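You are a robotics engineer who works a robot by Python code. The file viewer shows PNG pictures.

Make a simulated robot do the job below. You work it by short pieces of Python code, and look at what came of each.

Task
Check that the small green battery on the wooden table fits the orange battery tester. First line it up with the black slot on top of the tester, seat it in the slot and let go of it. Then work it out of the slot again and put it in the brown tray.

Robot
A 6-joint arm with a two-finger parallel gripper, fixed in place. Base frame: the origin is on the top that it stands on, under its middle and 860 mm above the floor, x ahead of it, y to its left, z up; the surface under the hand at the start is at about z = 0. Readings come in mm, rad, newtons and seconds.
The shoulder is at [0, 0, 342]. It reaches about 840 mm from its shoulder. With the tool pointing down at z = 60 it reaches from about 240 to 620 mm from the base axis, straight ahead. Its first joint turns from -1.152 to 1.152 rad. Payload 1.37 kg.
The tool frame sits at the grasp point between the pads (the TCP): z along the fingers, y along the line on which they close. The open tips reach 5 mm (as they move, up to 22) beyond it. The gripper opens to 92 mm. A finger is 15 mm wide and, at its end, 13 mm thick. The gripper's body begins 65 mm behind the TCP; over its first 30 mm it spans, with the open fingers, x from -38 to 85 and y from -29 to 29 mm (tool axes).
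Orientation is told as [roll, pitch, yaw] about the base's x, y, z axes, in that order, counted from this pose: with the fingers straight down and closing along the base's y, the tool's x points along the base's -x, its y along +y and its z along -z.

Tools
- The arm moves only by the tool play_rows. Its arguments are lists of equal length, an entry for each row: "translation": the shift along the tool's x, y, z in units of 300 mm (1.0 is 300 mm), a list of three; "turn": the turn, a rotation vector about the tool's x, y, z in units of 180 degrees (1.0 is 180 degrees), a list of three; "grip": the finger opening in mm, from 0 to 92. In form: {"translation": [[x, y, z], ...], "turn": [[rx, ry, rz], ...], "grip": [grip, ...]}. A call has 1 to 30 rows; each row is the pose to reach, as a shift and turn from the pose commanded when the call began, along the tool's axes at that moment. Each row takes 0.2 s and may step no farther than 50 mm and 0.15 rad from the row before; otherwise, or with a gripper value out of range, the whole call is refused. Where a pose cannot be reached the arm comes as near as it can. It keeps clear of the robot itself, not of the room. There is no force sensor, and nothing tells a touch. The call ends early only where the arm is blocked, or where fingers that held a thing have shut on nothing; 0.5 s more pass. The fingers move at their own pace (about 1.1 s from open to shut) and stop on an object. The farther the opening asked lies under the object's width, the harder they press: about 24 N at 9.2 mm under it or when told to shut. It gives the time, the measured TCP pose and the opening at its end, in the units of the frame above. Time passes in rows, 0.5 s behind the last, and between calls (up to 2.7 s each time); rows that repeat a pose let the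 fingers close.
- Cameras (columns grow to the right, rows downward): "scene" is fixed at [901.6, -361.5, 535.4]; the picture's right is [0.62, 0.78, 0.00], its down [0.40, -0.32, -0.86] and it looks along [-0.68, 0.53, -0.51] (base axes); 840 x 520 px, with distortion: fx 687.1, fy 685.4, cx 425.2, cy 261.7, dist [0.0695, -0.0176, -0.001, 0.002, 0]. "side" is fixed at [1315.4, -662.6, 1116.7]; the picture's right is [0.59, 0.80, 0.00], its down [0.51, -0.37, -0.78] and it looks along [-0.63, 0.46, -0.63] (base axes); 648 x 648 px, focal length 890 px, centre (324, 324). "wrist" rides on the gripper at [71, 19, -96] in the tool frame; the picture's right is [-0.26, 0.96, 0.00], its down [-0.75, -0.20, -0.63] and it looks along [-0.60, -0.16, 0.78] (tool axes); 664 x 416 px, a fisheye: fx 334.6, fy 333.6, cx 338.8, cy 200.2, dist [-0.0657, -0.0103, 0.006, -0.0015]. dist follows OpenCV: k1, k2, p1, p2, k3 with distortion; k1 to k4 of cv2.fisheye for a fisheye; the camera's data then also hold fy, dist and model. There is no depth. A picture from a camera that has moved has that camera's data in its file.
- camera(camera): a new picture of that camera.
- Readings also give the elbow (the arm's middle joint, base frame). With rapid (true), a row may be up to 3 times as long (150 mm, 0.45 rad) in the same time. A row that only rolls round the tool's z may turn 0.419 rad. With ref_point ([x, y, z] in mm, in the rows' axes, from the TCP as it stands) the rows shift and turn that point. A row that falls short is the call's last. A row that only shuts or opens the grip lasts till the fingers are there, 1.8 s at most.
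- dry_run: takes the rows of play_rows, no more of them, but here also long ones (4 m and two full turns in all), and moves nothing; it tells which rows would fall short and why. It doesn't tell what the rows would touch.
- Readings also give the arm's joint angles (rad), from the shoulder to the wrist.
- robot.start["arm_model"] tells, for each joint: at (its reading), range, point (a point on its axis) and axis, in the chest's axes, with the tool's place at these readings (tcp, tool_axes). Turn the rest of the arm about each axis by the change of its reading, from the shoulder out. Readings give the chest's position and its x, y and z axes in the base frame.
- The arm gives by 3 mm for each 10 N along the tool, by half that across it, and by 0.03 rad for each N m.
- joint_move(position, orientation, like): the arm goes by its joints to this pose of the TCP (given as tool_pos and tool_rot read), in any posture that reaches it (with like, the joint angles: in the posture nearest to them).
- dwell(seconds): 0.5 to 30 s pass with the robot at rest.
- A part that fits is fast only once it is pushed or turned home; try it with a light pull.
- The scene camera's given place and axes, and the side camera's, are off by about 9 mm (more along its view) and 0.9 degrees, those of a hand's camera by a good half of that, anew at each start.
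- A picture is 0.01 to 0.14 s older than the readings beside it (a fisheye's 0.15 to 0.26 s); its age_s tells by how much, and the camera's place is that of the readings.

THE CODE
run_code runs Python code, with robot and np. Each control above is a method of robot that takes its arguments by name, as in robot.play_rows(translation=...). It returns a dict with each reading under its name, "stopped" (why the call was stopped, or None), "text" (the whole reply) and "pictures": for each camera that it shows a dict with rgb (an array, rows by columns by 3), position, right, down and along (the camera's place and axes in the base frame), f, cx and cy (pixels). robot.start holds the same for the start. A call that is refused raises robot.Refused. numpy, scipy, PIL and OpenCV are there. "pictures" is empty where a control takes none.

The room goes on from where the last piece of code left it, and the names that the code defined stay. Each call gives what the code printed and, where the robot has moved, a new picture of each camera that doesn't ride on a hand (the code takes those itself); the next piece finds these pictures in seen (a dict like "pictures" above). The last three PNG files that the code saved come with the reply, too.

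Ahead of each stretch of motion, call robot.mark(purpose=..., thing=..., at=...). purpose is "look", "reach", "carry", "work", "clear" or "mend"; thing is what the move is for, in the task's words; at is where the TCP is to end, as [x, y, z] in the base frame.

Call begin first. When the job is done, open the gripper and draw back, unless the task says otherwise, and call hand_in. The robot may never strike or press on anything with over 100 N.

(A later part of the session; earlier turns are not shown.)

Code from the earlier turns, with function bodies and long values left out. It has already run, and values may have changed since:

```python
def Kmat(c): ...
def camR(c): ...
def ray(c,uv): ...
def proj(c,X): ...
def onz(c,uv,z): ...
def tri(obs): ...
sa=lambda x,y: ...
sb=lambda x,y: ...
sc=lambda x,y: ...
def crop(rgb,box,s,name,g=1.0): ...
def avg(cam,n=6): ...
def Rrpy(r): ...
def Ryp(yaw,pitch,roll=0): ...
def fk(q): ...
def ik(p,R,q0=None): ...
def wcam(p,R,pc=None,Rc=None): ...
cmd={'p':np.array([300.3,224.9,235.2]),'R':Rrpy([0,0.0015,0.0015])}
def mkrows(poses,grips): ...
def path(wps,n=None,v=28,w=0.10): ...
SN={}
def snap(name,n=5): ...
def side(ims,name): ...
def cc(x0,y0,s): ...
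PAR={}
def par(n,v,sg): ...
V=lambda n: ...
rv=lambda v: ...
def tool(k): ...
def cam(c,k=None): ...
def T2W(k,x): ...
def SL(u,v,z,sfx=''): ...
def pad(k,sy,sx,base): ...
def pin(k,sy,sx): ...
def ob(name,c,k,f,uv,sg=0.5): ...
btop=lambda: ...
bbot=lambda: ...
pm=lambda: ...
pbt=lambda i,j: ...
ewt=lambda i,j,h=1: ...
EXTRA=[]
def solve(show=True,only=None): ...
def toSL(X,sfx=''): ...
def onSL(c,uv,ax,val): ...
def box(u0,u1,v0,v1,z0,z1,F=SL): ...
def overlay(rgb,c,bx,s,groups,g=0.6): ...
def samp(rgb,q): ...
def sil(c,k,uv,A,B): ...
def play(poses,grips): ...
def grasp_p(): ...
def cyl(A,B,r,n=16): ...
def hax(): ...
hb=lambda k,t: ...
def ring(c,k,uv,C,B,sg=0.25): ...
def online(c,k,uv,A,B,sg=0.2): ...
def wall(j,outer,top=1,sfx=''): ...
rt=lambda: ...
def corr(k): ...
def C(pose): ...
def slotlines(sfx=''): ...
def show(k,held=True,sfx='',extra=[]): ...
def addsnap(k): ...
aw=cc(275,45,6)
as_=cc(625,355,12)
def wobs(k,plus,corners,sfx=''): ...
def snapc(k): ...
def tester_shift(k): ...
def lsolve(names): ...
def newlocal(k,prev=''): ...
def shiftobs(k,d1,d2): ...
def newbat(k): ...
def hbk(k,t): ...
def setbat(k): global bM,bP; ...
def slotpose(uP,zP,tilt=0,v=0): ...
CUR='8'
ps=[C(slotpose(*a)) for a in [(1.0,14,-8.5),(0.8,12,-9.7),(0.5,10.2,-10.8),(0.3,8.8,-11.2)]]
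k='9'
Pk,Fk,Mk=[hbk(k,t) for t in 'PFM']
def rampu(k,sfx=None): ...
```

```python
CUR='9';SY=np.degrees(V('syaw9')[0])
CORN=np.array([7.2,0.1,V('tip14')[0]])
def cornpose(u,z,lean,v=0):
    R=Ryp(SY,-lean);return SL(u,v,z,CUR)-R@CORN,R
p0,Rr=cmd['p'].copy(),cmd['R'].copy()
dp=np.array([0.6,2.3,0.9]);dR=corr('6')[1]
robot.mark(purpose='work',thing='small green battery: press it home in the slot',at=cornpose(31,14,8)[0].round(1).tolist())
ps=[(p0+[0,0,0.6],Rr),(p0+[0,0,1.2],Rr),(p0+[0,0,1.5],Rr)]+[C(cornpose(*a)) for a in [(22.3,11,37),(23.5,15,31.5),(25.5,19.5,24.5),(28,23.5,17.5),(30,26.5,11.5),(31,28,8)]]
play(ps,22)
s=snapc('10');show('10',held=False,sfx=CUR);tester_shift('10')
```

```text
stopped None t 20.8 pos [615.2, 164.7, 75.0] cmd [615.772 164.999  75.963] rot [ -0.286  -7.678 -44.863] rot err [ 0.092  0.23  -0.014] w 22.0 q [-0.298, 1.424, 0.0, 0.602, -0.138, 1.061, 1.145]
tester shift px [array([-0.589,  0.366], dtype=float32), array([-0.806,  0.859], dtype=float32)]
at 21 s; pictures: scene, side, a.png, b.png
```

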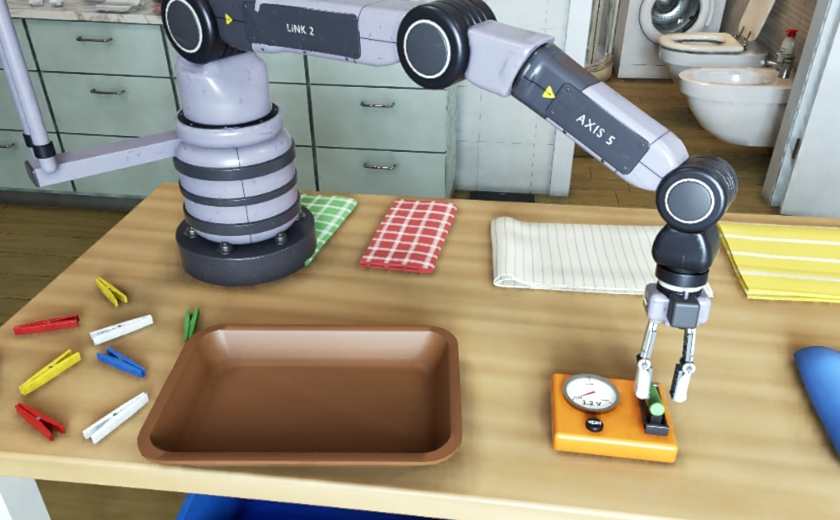

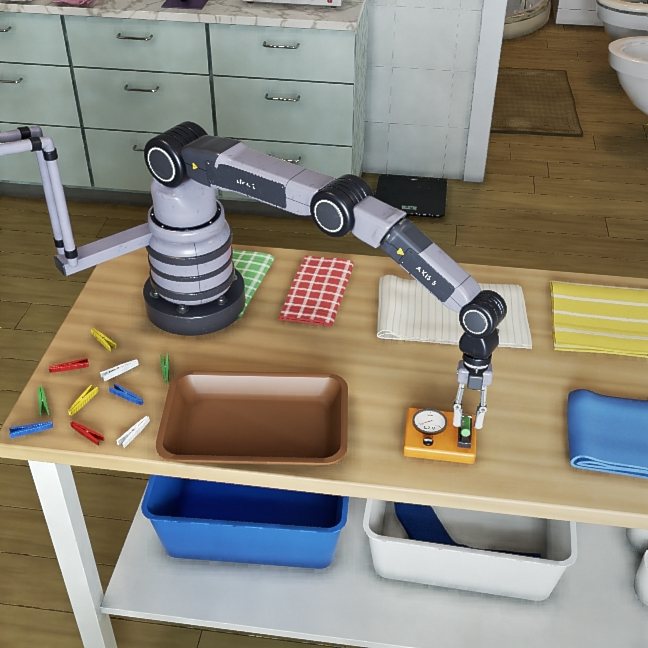

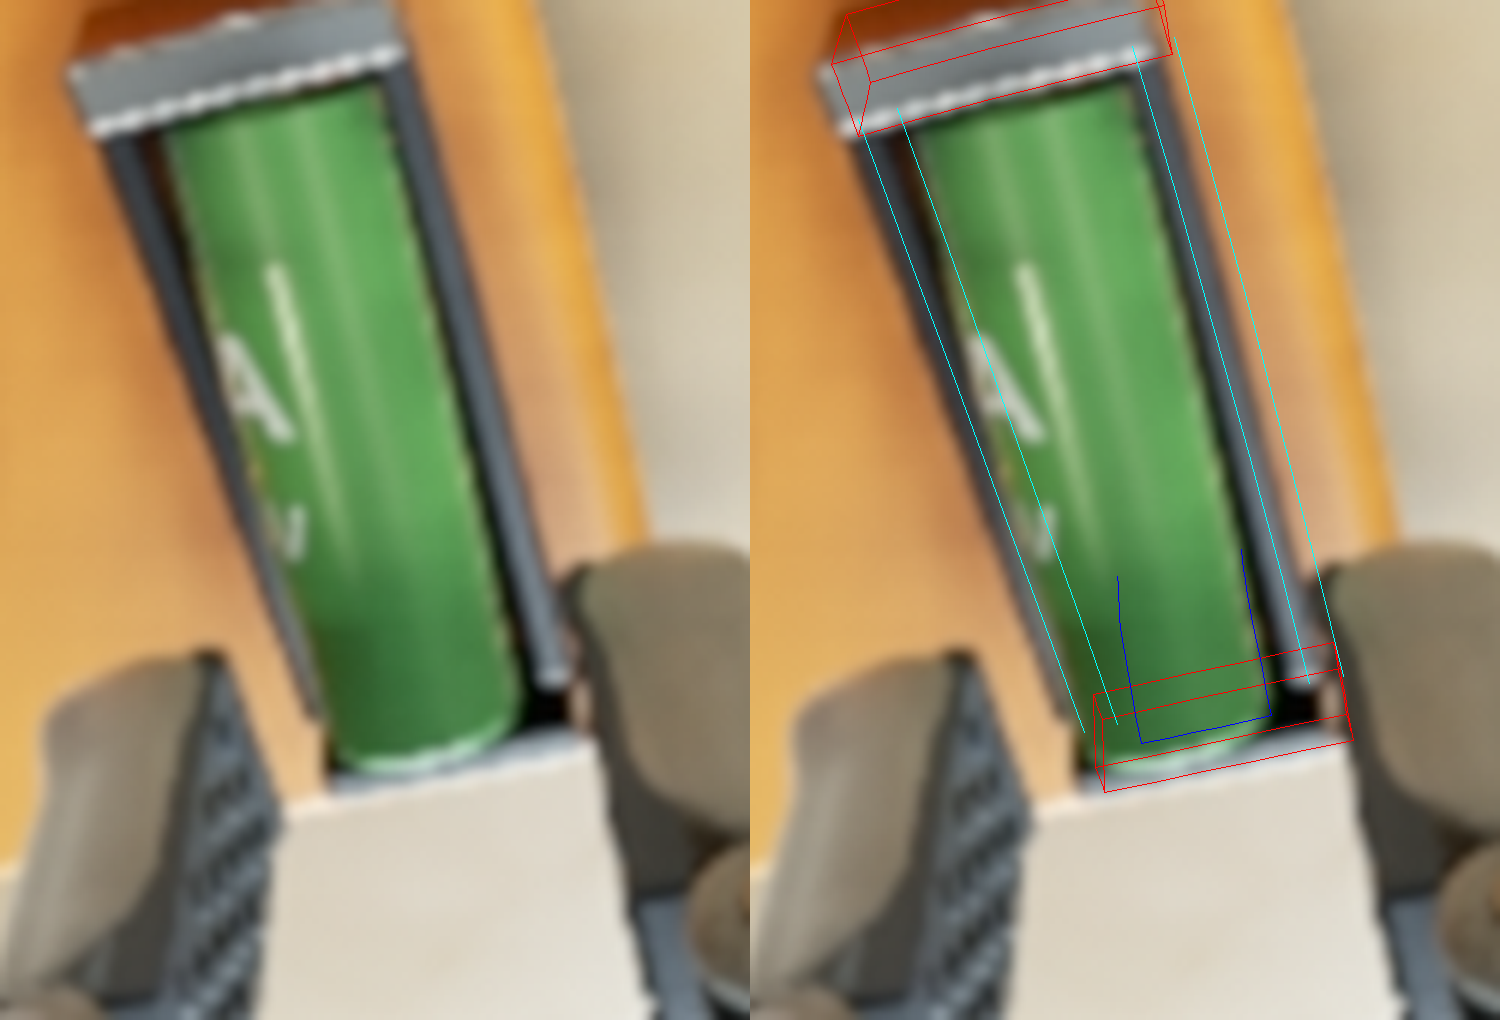

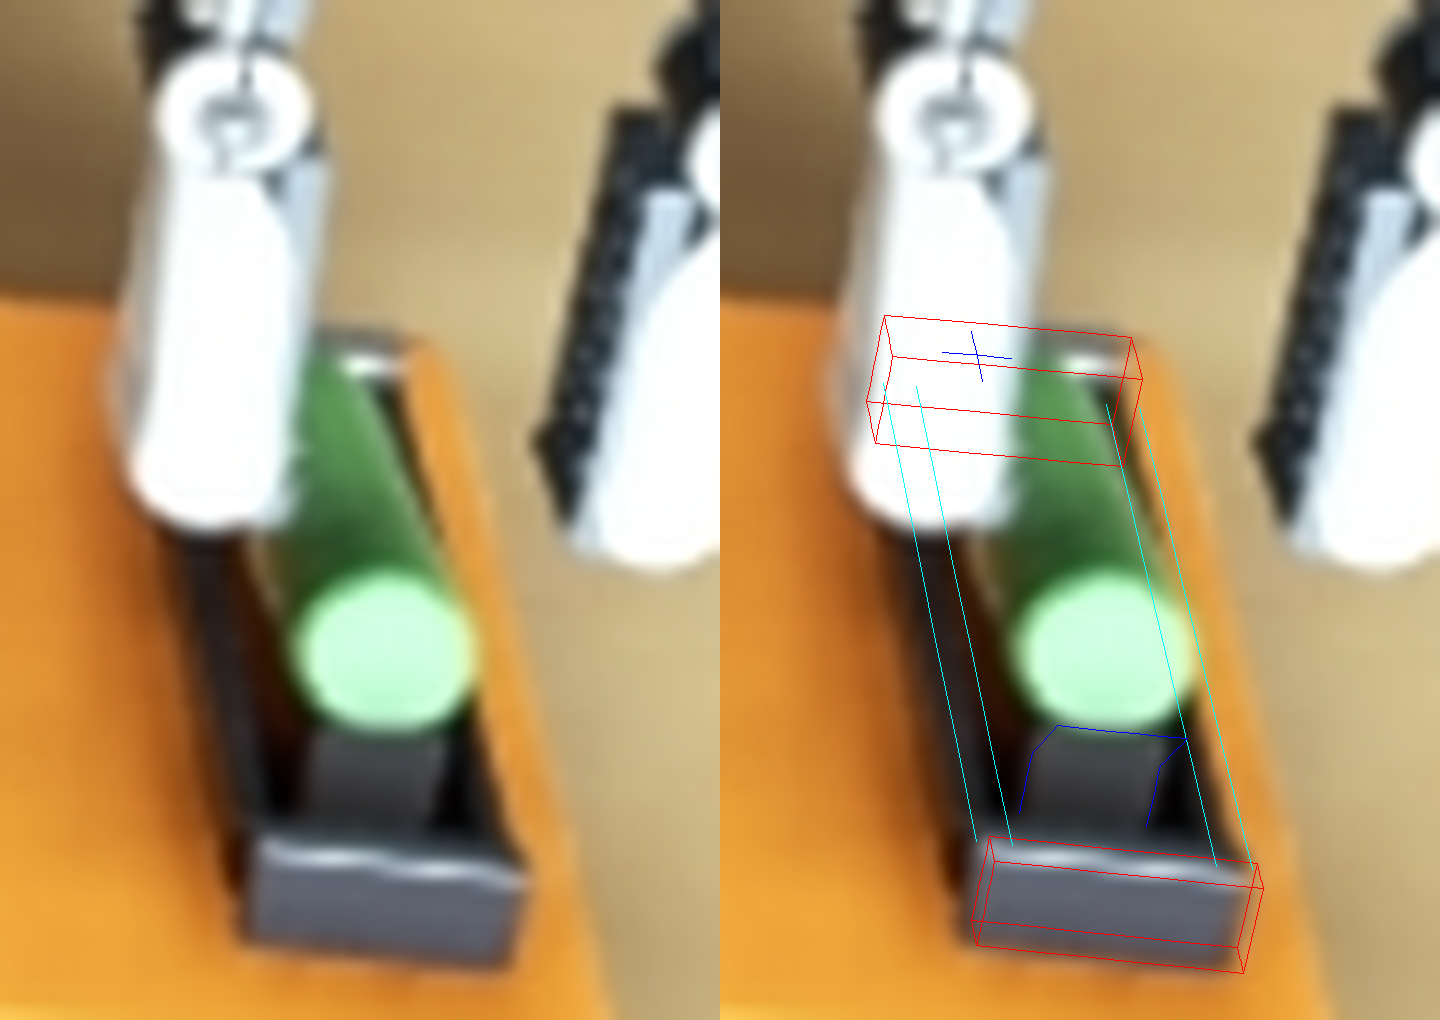

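```python
k='10';newlocal(k,'9');shiftobs(k,[-0.589,0.366],[-0.806,0.859])
wobs(k,None,[None,None,(64,70),None,(91,141),(409,56)],k)
for u,j in(((332,797),-1),((595,745),1)): ob('ew','W',k,(lambda j=j:SL(V('ew')[0]+V('ew')[1],j*V('ew')[2],V('ew')[3],k)),aw(*u),0.8)
for u,w_ in [((110,190),wall(-1,1,1,k)),((295,690),wall(-1,1,1,k)),((425,110),wall(1,1,1,k)),((545,560),wall(1,1,1,k))]: EXTRA.append(online('W',k,aw(*u),*w_))
ob('f','S',k,pin(k,-1,-1),as_(233,118),0.3)
newbat(k);PAR['bP10'][2][:]=40;PAR['bA10'][2][:]=0.5;Pk,Fk,Mk=[hbk(k,t) for t in 'PFM']
ob('hM','S',k,Mk,as_(386,652),0.2)
for u in [(175,170),(312,670),(385,130),(512,650)]: EXTRA.append(sil('W',k,aw(*u),Pk,Mk))
EXTRA.append(ring('W',k,aw(425,768),Mk,Pk));EXTRA.append(lambda:(toSL(Pk(),k)-[1,0,7.2])/[2,2,3])
lsolve(['so'+k,'syaw'+k,'tp'+k,'tr'+k,'bP'+k,'bA'+k])
print('tester',toSL(V('so'+k)),np.degrees(V('syaw'+k)-V('syaw')))
setbat(k);show(k,sfx=k);print(corr(k)[0])
```

```text
so10 [589.151 187.225  24.898] +- [0.153 0.109 0.02 ]
syaw10 [-0.79] +- [0.002]
tp10 [-0.243 -1.422 -0.008] +- [0.18  0.187 0.281]
tr10 [-0.001 -0.003 -0.004] +- [0.003 0.003 0.003]
bP10 [34.999 -0.294 37.965] +- [0.267 0.306 2.243]
bA10 [-0.196 -0.03 ] +- [0.043 0.01 ]
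res [-0.  -0.2 -0.4 -0.1 -0.2  0.1 -0.2  0.3 -1.5  1.1  1.3  0.2 -1.8  0.2 -1.5  0.6  4.   0.1 -1.3 -2.1  0.2 -0.3  0.6 -2.1 -0.   2.6 -0.3  2.3  0.5
  0.2]
tester [ 1.231 -0.302 -0.001] [-0.532]
[34.999 -0.294 37.965] [-13.6    -1.799  28.303]
plus [5.691 0.956 7.706] minus [52.518 -0.398 23.921] corner [30.962  1.372 27.94 ]
[0.815 1.721 0.971]
at 21 s; pictures: a.png, b.png
```

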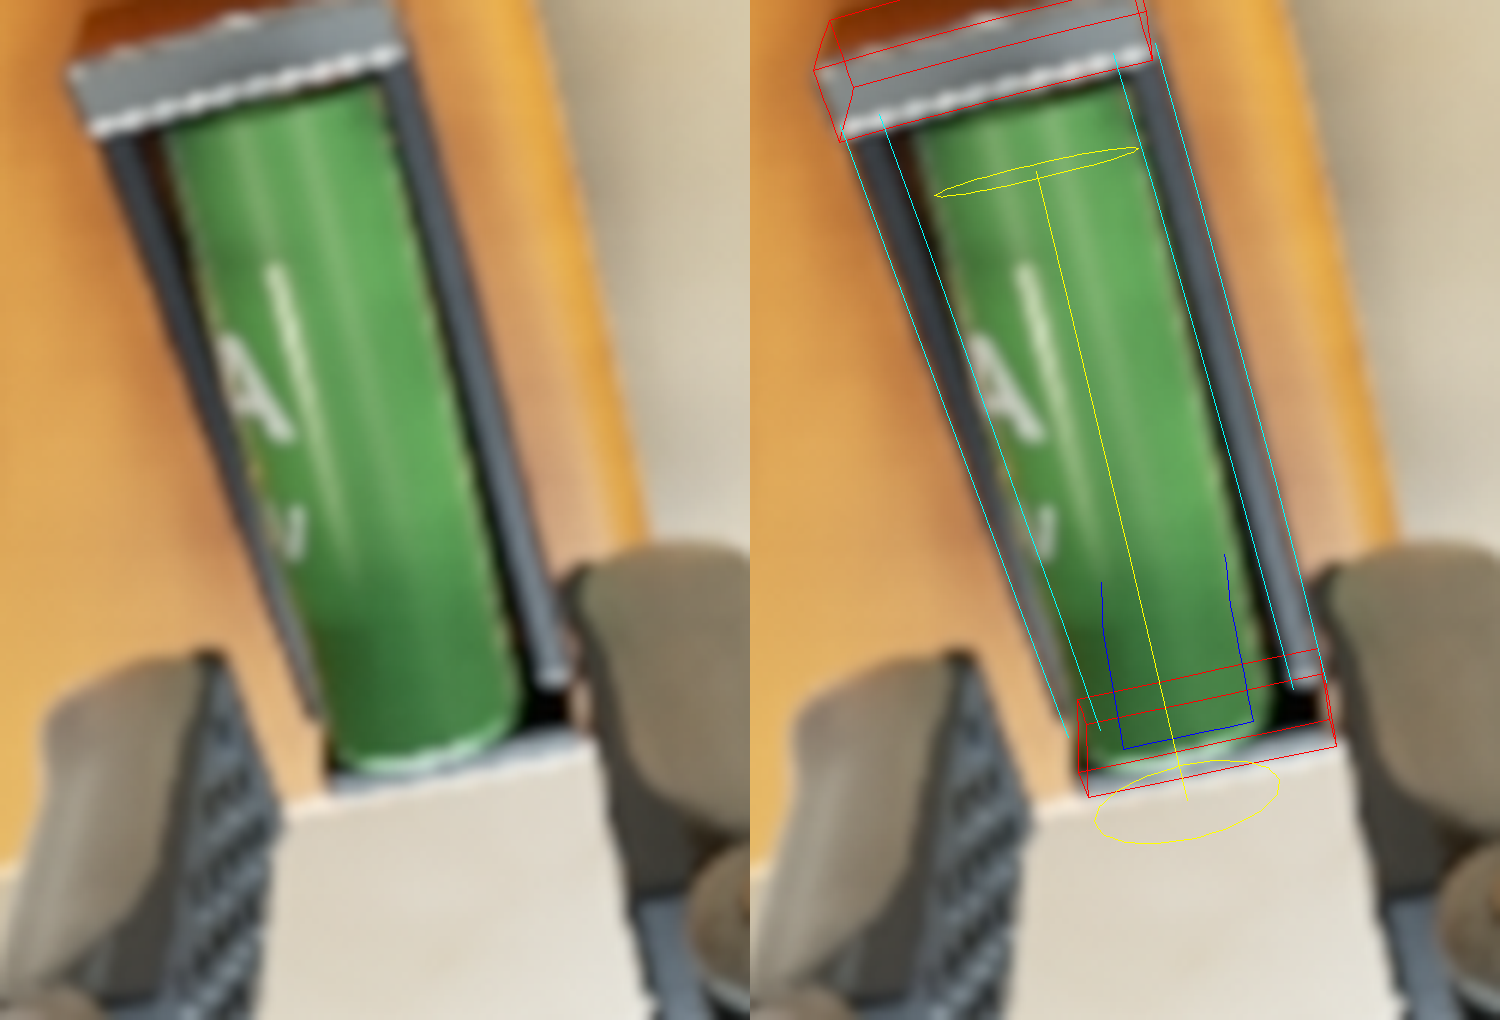

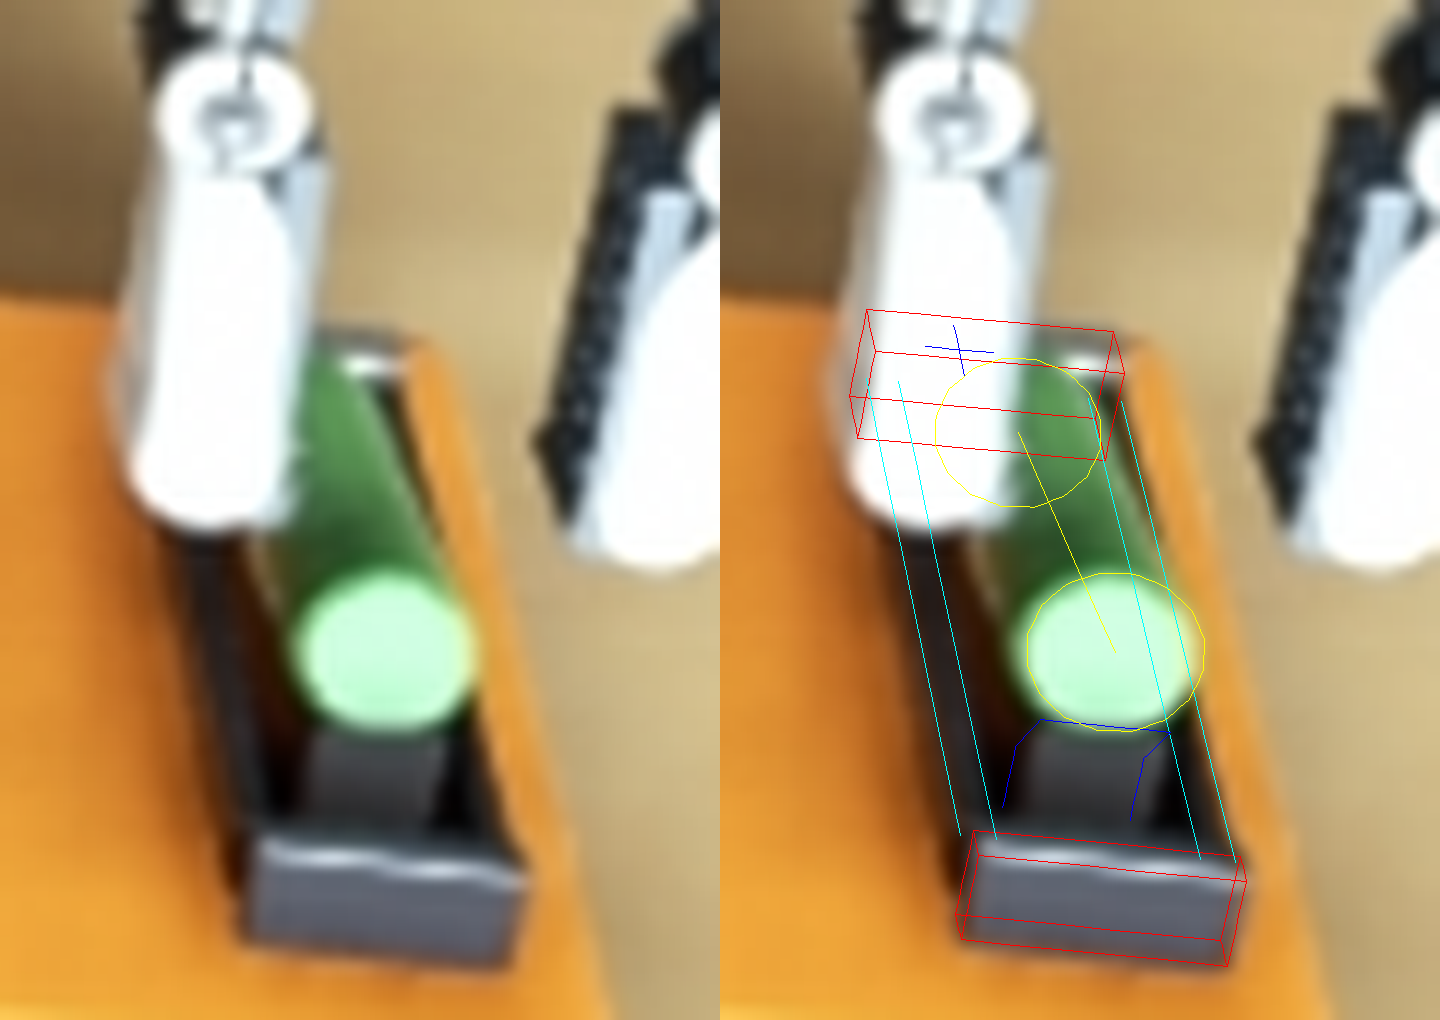

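```python
CUR='10';SY=np.degrees(V('syaw10')[0]);dp,dR=corr('10')
ps=[C(cornpose(*a)) for a in [(30.5,28.3,8,0.6),(30,28.3,8,0),(30,26.5,8,0),(30.4,23.5,8,0),(31.1,20.5,8,0),(31.8,17.5,8,0),(32.3,14.5,8,0),(32.6,12.2,8,0),(32.7,10.8,8,0)]]
play(ps,3)
s=snapc('11');PAR['tp11'][0][2]=-0.3
seated=lambda sfx:[('yellow',cyl(SL(1.3,0,7.15,sfx),SL(49.7,0,7.15,sfx),7.1))]
show('11',held=False,sfx=CUR,extra=seated(CUR));tester_shift('11')
print(toSL(T2W('11',CORN),CUR))
```

```text
stopped None t 22.9 pos [615.7, 161.8, 60.1] cmd [615.848 162.708  58.834] rot [ -0.344  -7.678 -44.863] rot err [0.013 0.52  0.092] w 3.4 q [-0.293, 1.461, 0.0, 0.578, -0.14, 1.049, 1.141]
tester shift px [array([-0.594,  0.353], dtype=float32), array([-0.684,  0.832], dtype=float32)]
[32.7   -0.    12.737]
at 23 s; pictures: scene, side, a.png, b.png
```

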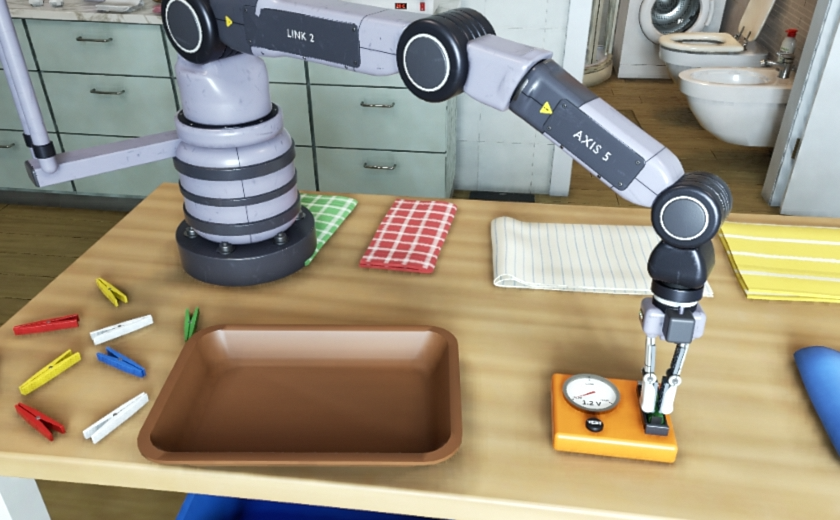

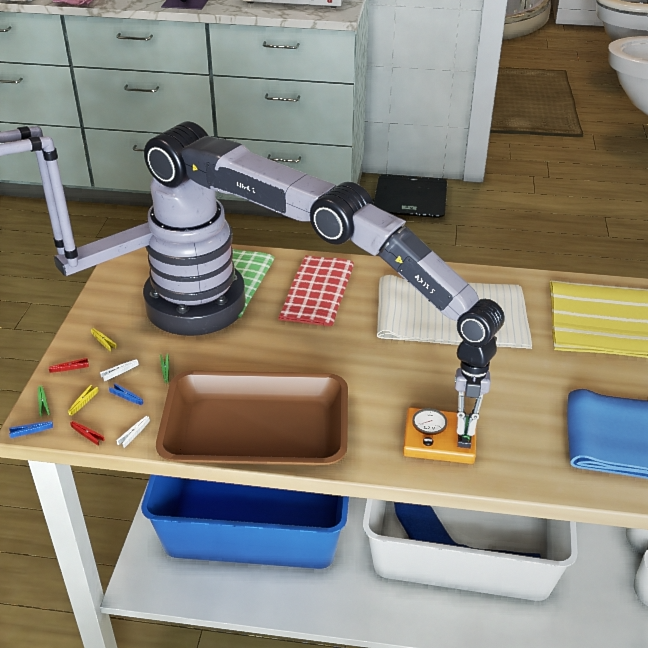

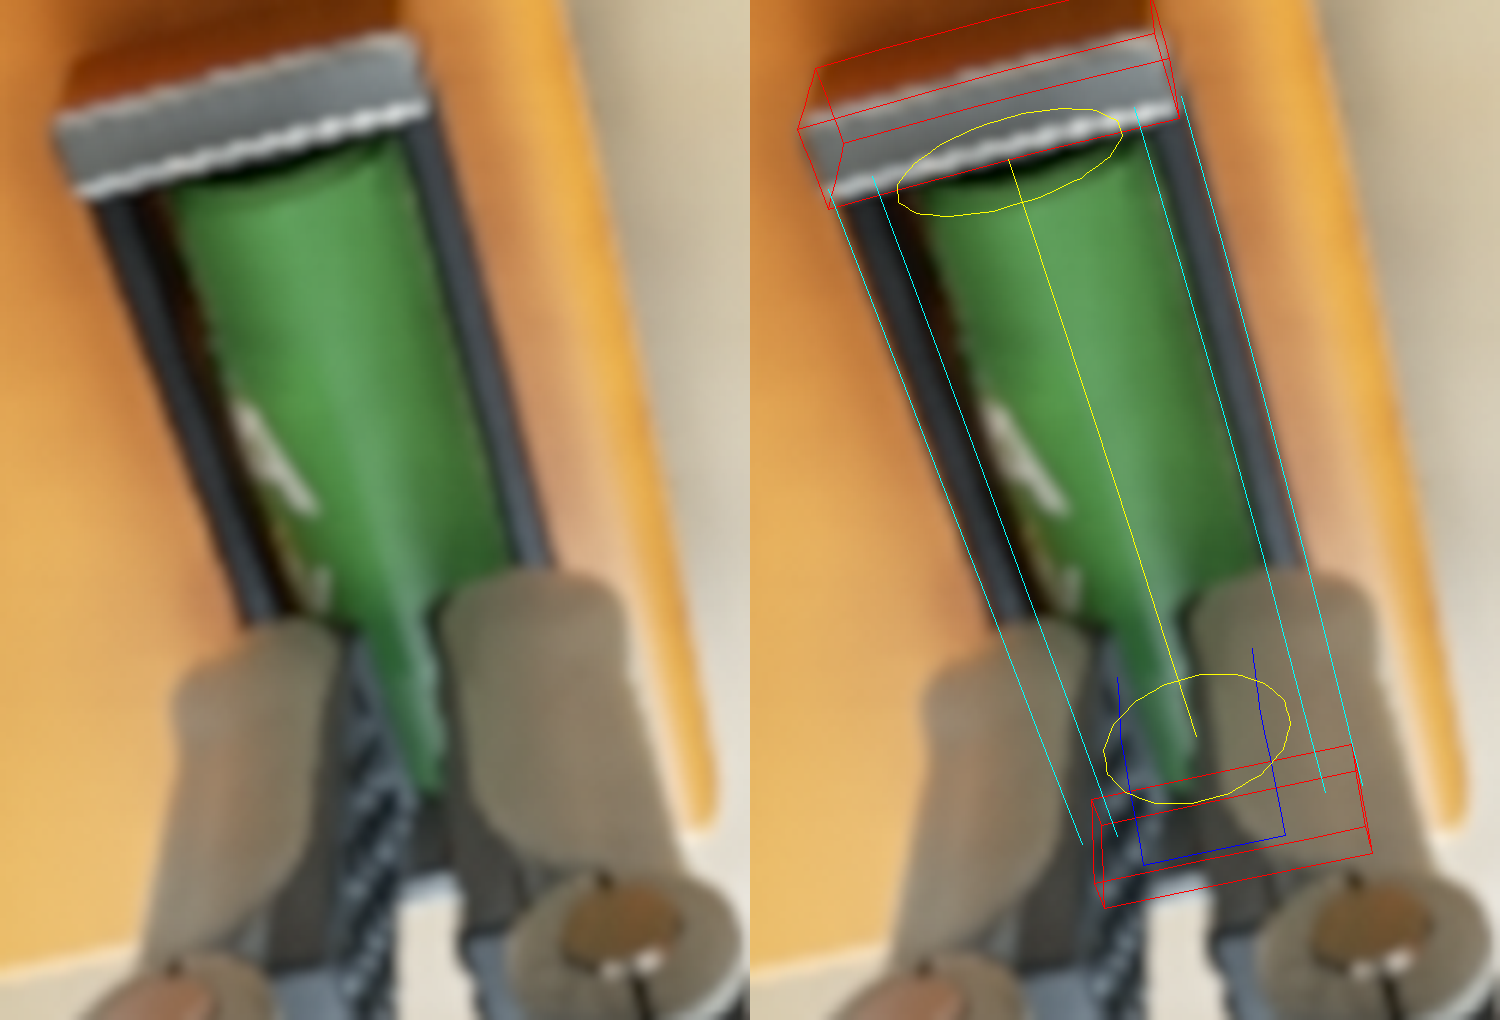

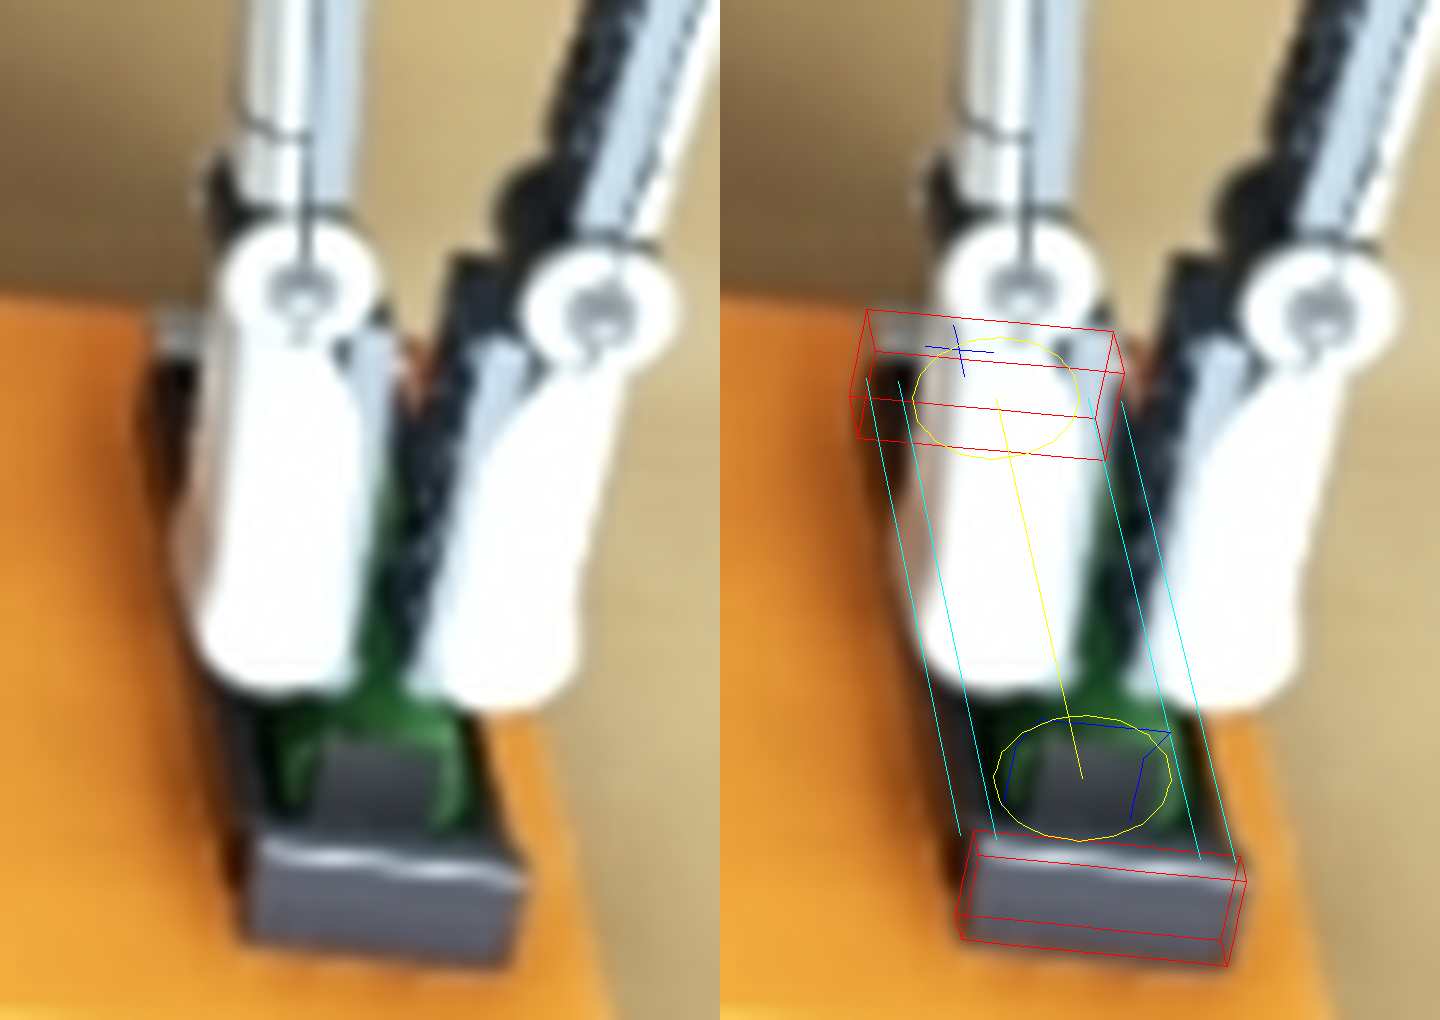

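```python
k='11';newlocal(k,'10');shiftobs(k,[-0.594,0.353],[-0.684,0.832])
wobs(k,None,[None,None,(49,121),(413,28),(77,201),(434,110)],k)
for u,w_ in [((100,255),wall(-1,1,1,k)),((237,605),wall(-1,1,1,k)),((450,160),wall(1,1,1,k)),((552,550),wall(1,1,1,k))]: EXTRA.append(online('W',k,aw(*u),*w_))
EXTRA.append(online('W',k,aw(428,874),*[(lambda j=j:SL(V('ew')[0],j,V('ew')[3],k)) for j in(-9,9)]))
ob('f','S',k,pin(k,-1,-1),as_(301,288),0.3);ob('f','S',k,pin(k,1,-1),as_(601,312),0.3)
lsolve(['so'+k,'syaw'+k,'tp'+k,'tr'+k])
print('corner',toSL(T2W(k,CORN),k),corr(k)[0])
def onSL(c,uv,ax,val,sfx=''):
    o,d=ray(c,uv);o2=toSL(o,sfx);d2=toSL(o+d,sfx)-o2;return o2+d2*(val-o2[ax])/d2[ax]
print('minus face centre',onSL(cam('S'),as_(376,778),0,49.7,k))
print('minus top edge',onSL(cam('W',k),aw(428,797),0,49.5,k))
print('plus top edge',onSL(cam('W',k),aw(290,208),0,1.8,k))
```

```text
so11 [589.181 187.328  24.898] +- [0.157 0.114 0.02 ]
syaw11 [-0.789] +- [0.002]
tp11 [-0.252 -0.816 -0.426] +- [0.153 0.157 0.227]
tr11 [ 0.001 -0.003 -0.   ] +- [0.003 0.003 0.003]
res [ 1.  -0.2 -0.5 -0.1 -0.2  0.8 -1.7  0.5  0.4  0.9 -1.   1.2  0.7  0.5 -2.4  0.8 -1.6 -0.3 -0.1 -0.1 -3.3]
corner [32.955  0.092 12.627] [ 0.4    1.724 -0.84 ]
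minus face centre [49.7    0.989  7.301]
minus top edge [49.5   -1.459 13.565]
plus top edge [ 1.8    1.874 14.907]
at 23 s; pictures: none, as the robot has not moved
```

```python
CUR='11';SY=np.degrees(V('syaw11')[0]);dp=np.array([0.6,1.7,1.0])
robot.mark(purpose='clear',thing='small green battery',at=cornpose(6,30,0,0.8)[0].round(1).tolist())
ps=[C(cornpose(*a)) for a in [(32.7,14,8,0),(32,19,7.5,0),(28,24,6,0.2),(20,27.5,3.5,0.5),(11.5,29.5,1.2,0.7),(6,30,0,0.8)]]
play(ps,[3,3,24,24,24,24])
r=robot.dwell(seconds=1.0);cmd['r']=r
s=snapc('12')
def show2(k,sfx,extra=[],bx=(255,85,405,235)):
    s=SN[k];G=slotlines(sfx)+extra
    side([crop(s['W']['rgb'],bx,5,None,0.8),overlay(s['W']['rgb'],cam('W',k),bx,5,G,0.8)],'a.png')
    side([crop(s['S']['rgb'],(625,355,685,440),12,None,1.0),overlay(s['S']['rgb'],cam('S'),(625,355,685,440),12,G,1.0)],'b.png')
seated=lambda sfx:[('yellow',cyl(SL(1.3,0.9,7.15,sfx),SL(49.7,0.9,7.15,sfx),7.1))]
show2('12',CUR,seated(CUR));tester_shift('12')
```

```text
stopped None t 24.7 pos [599.1, 178.6, 77.2] cmd [599.575 180.151  77.27 ] rot [ -0.115   0.115 -45.149] rot err [ 0.027  0.213 -0.16 ] w 23.7 q [-0.29, 1.417, 0.0, 0.606, 0.0, 1.119, 1.077]
tester shift px [array([-0.556,  0.319], dtype=float32), array([-0.786,  0.795], dtype=float32)]
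at 26 s; pictures: scene, side, a.png, b.png
```

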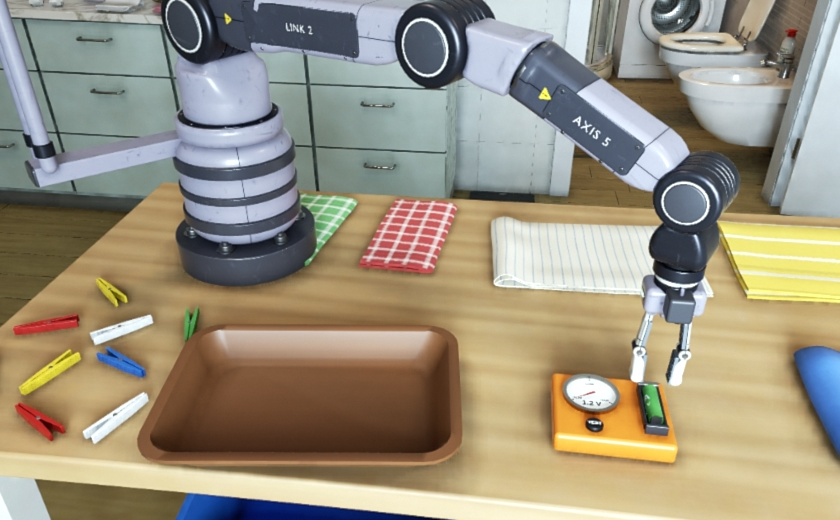

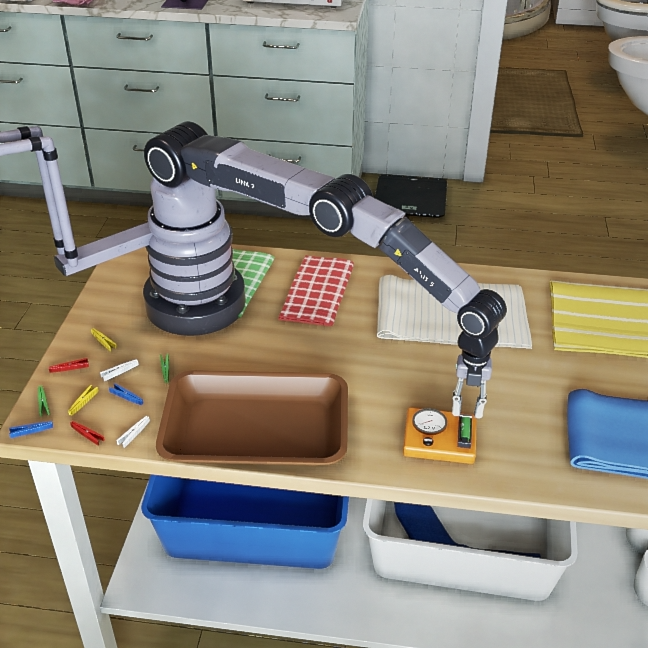

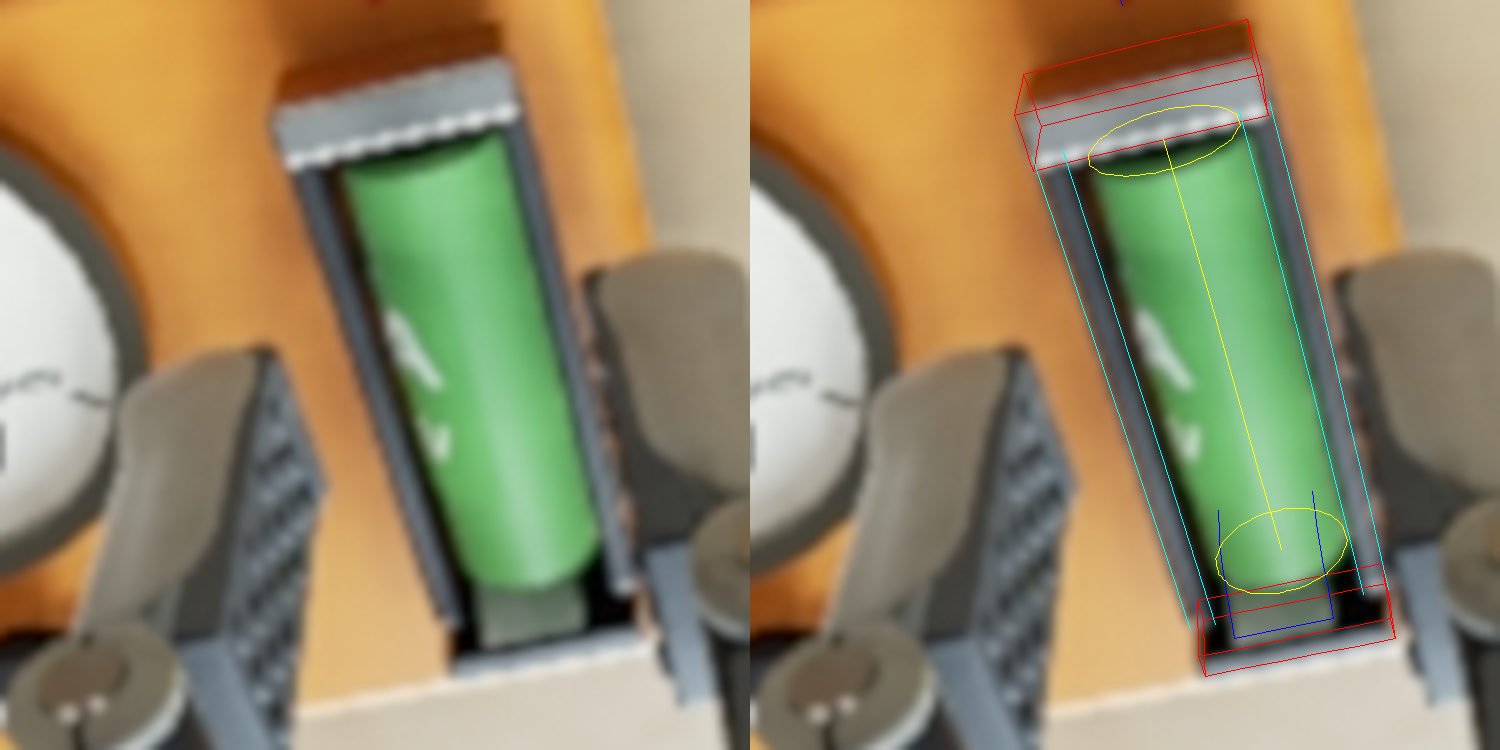

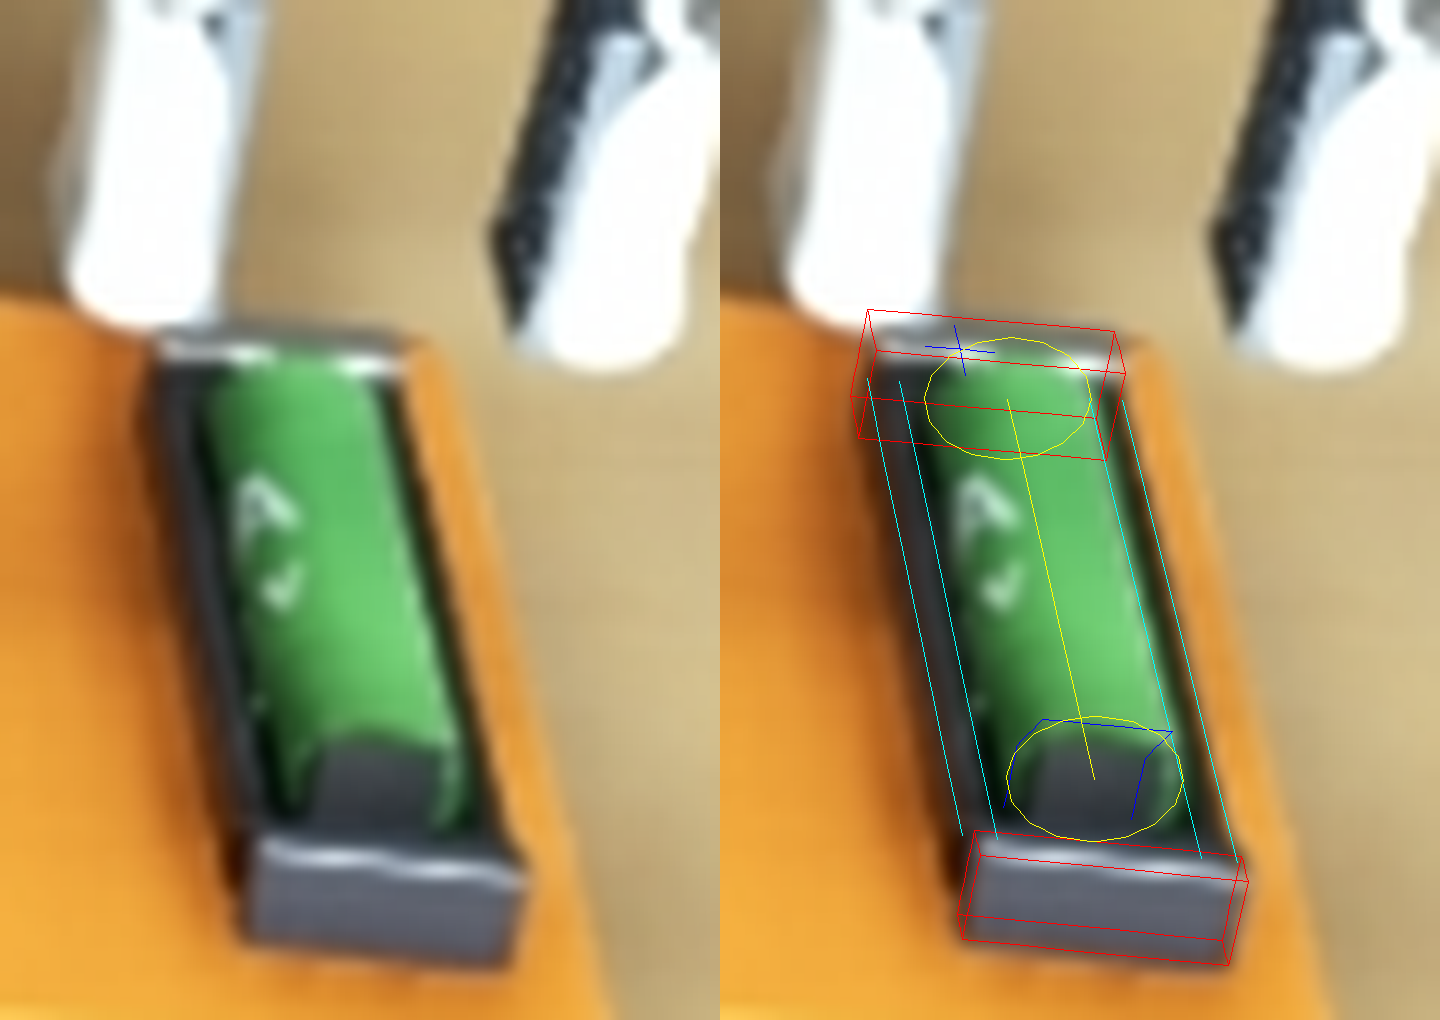

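```python
k='12';newlocal(k,'11');shiftobs(k,[-0.556,0.319],[-0.786,0.795])
aw=cc(255,85,5)
wobs(k,None,[(280,73),(499,21),(269,114),(510,52),(287,171),(524,116)],k)
for u,j in(((452,679),-1),((650,646),1)): ob('ew','W',k,(lambda j=j:SL(V('ew')[0]+V('ew')[1],j*V('ew')[2],V('ew')[3],k)),aw(*u),0.8)
for u,w_ in [((300,215),wall(-1,1,1,k)),((428,600),wall(-1,1,1,k)),((542,170),wall(1,1,1,k)),((628,540),wall(1,1,1,k))]: EXTRA.append(online('W',k,aw(*u),*w_))
lsolve(['so'+k,'syaw'+k,'tp'+k,'tr'+k])
print('corner',toSL(T2W(k,CORN),k),toSL(T2W(k,CORN*[-1,1,1]),k),corr(k)[0])
CUR='12';SY=np.degrees(V('syaw12')[0]);dp,dR=corr(k);dp[2]=1.0
robot.mark(purpose='reach',thing='small green battery in the slot',at=cornpose(5,7,0,0.8)[0].round(1).tolist())
ps=[C(cornpose(5,z,0,0.8)) for z in (27,21.5,15.5,10.5,7.2,5.0)]
play(ps,17)
s=snapc('13');PAR['tp13'][0][2]=-0.3
show2('13',CUR,seated(CUR));tester_shift('13');print(toSL(T2W('13',CORN),CUR))
```

```text
so12 [589.225 187.342  24.899] +- [0.157 0.112 0.02 ]
syaw12 [-0.791] +- [0.002]
tp12 [-0.338 -0.541 -1.59 ] +- [0.231 0.264 0.544]
tr12 [ 0.001 -0.001  0.002] +- [0.003 0.003 0.003]
res [ 0.4 -0.4 -0.3  0.4 -1.   0.1  0.8 -0.3 -0.5  0.2 -0.9  1.7 -0.4 -0.1 -0.6  0.   0.7  0.1 -0.9 -0.9 -1.7 -1.   0.6 -0. ]
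corner [ 6.273  0.511 29.255] [20.672  0.582 29.225] [0.513 2.092 1.76 ]
stopped None t 27.2 pos [599.2, 178.4, 53.7] cmd [598.815 181.252  52.27 ] rot [ -0.057   0.057 -45.149] rot err [0.074 0.254 0.124] w 17.5 q [-0.291, 1.475, 0.0, 0.555, 0.0, 1.11, 1.079]
tester shift px [array([-0.523,  0.312], dtype=float32), array([-0.593,  0.849], dtype=float32)]
[5.   0.8  7.13]
at 27 s; pictures: scene, side, a.png, b.png
```

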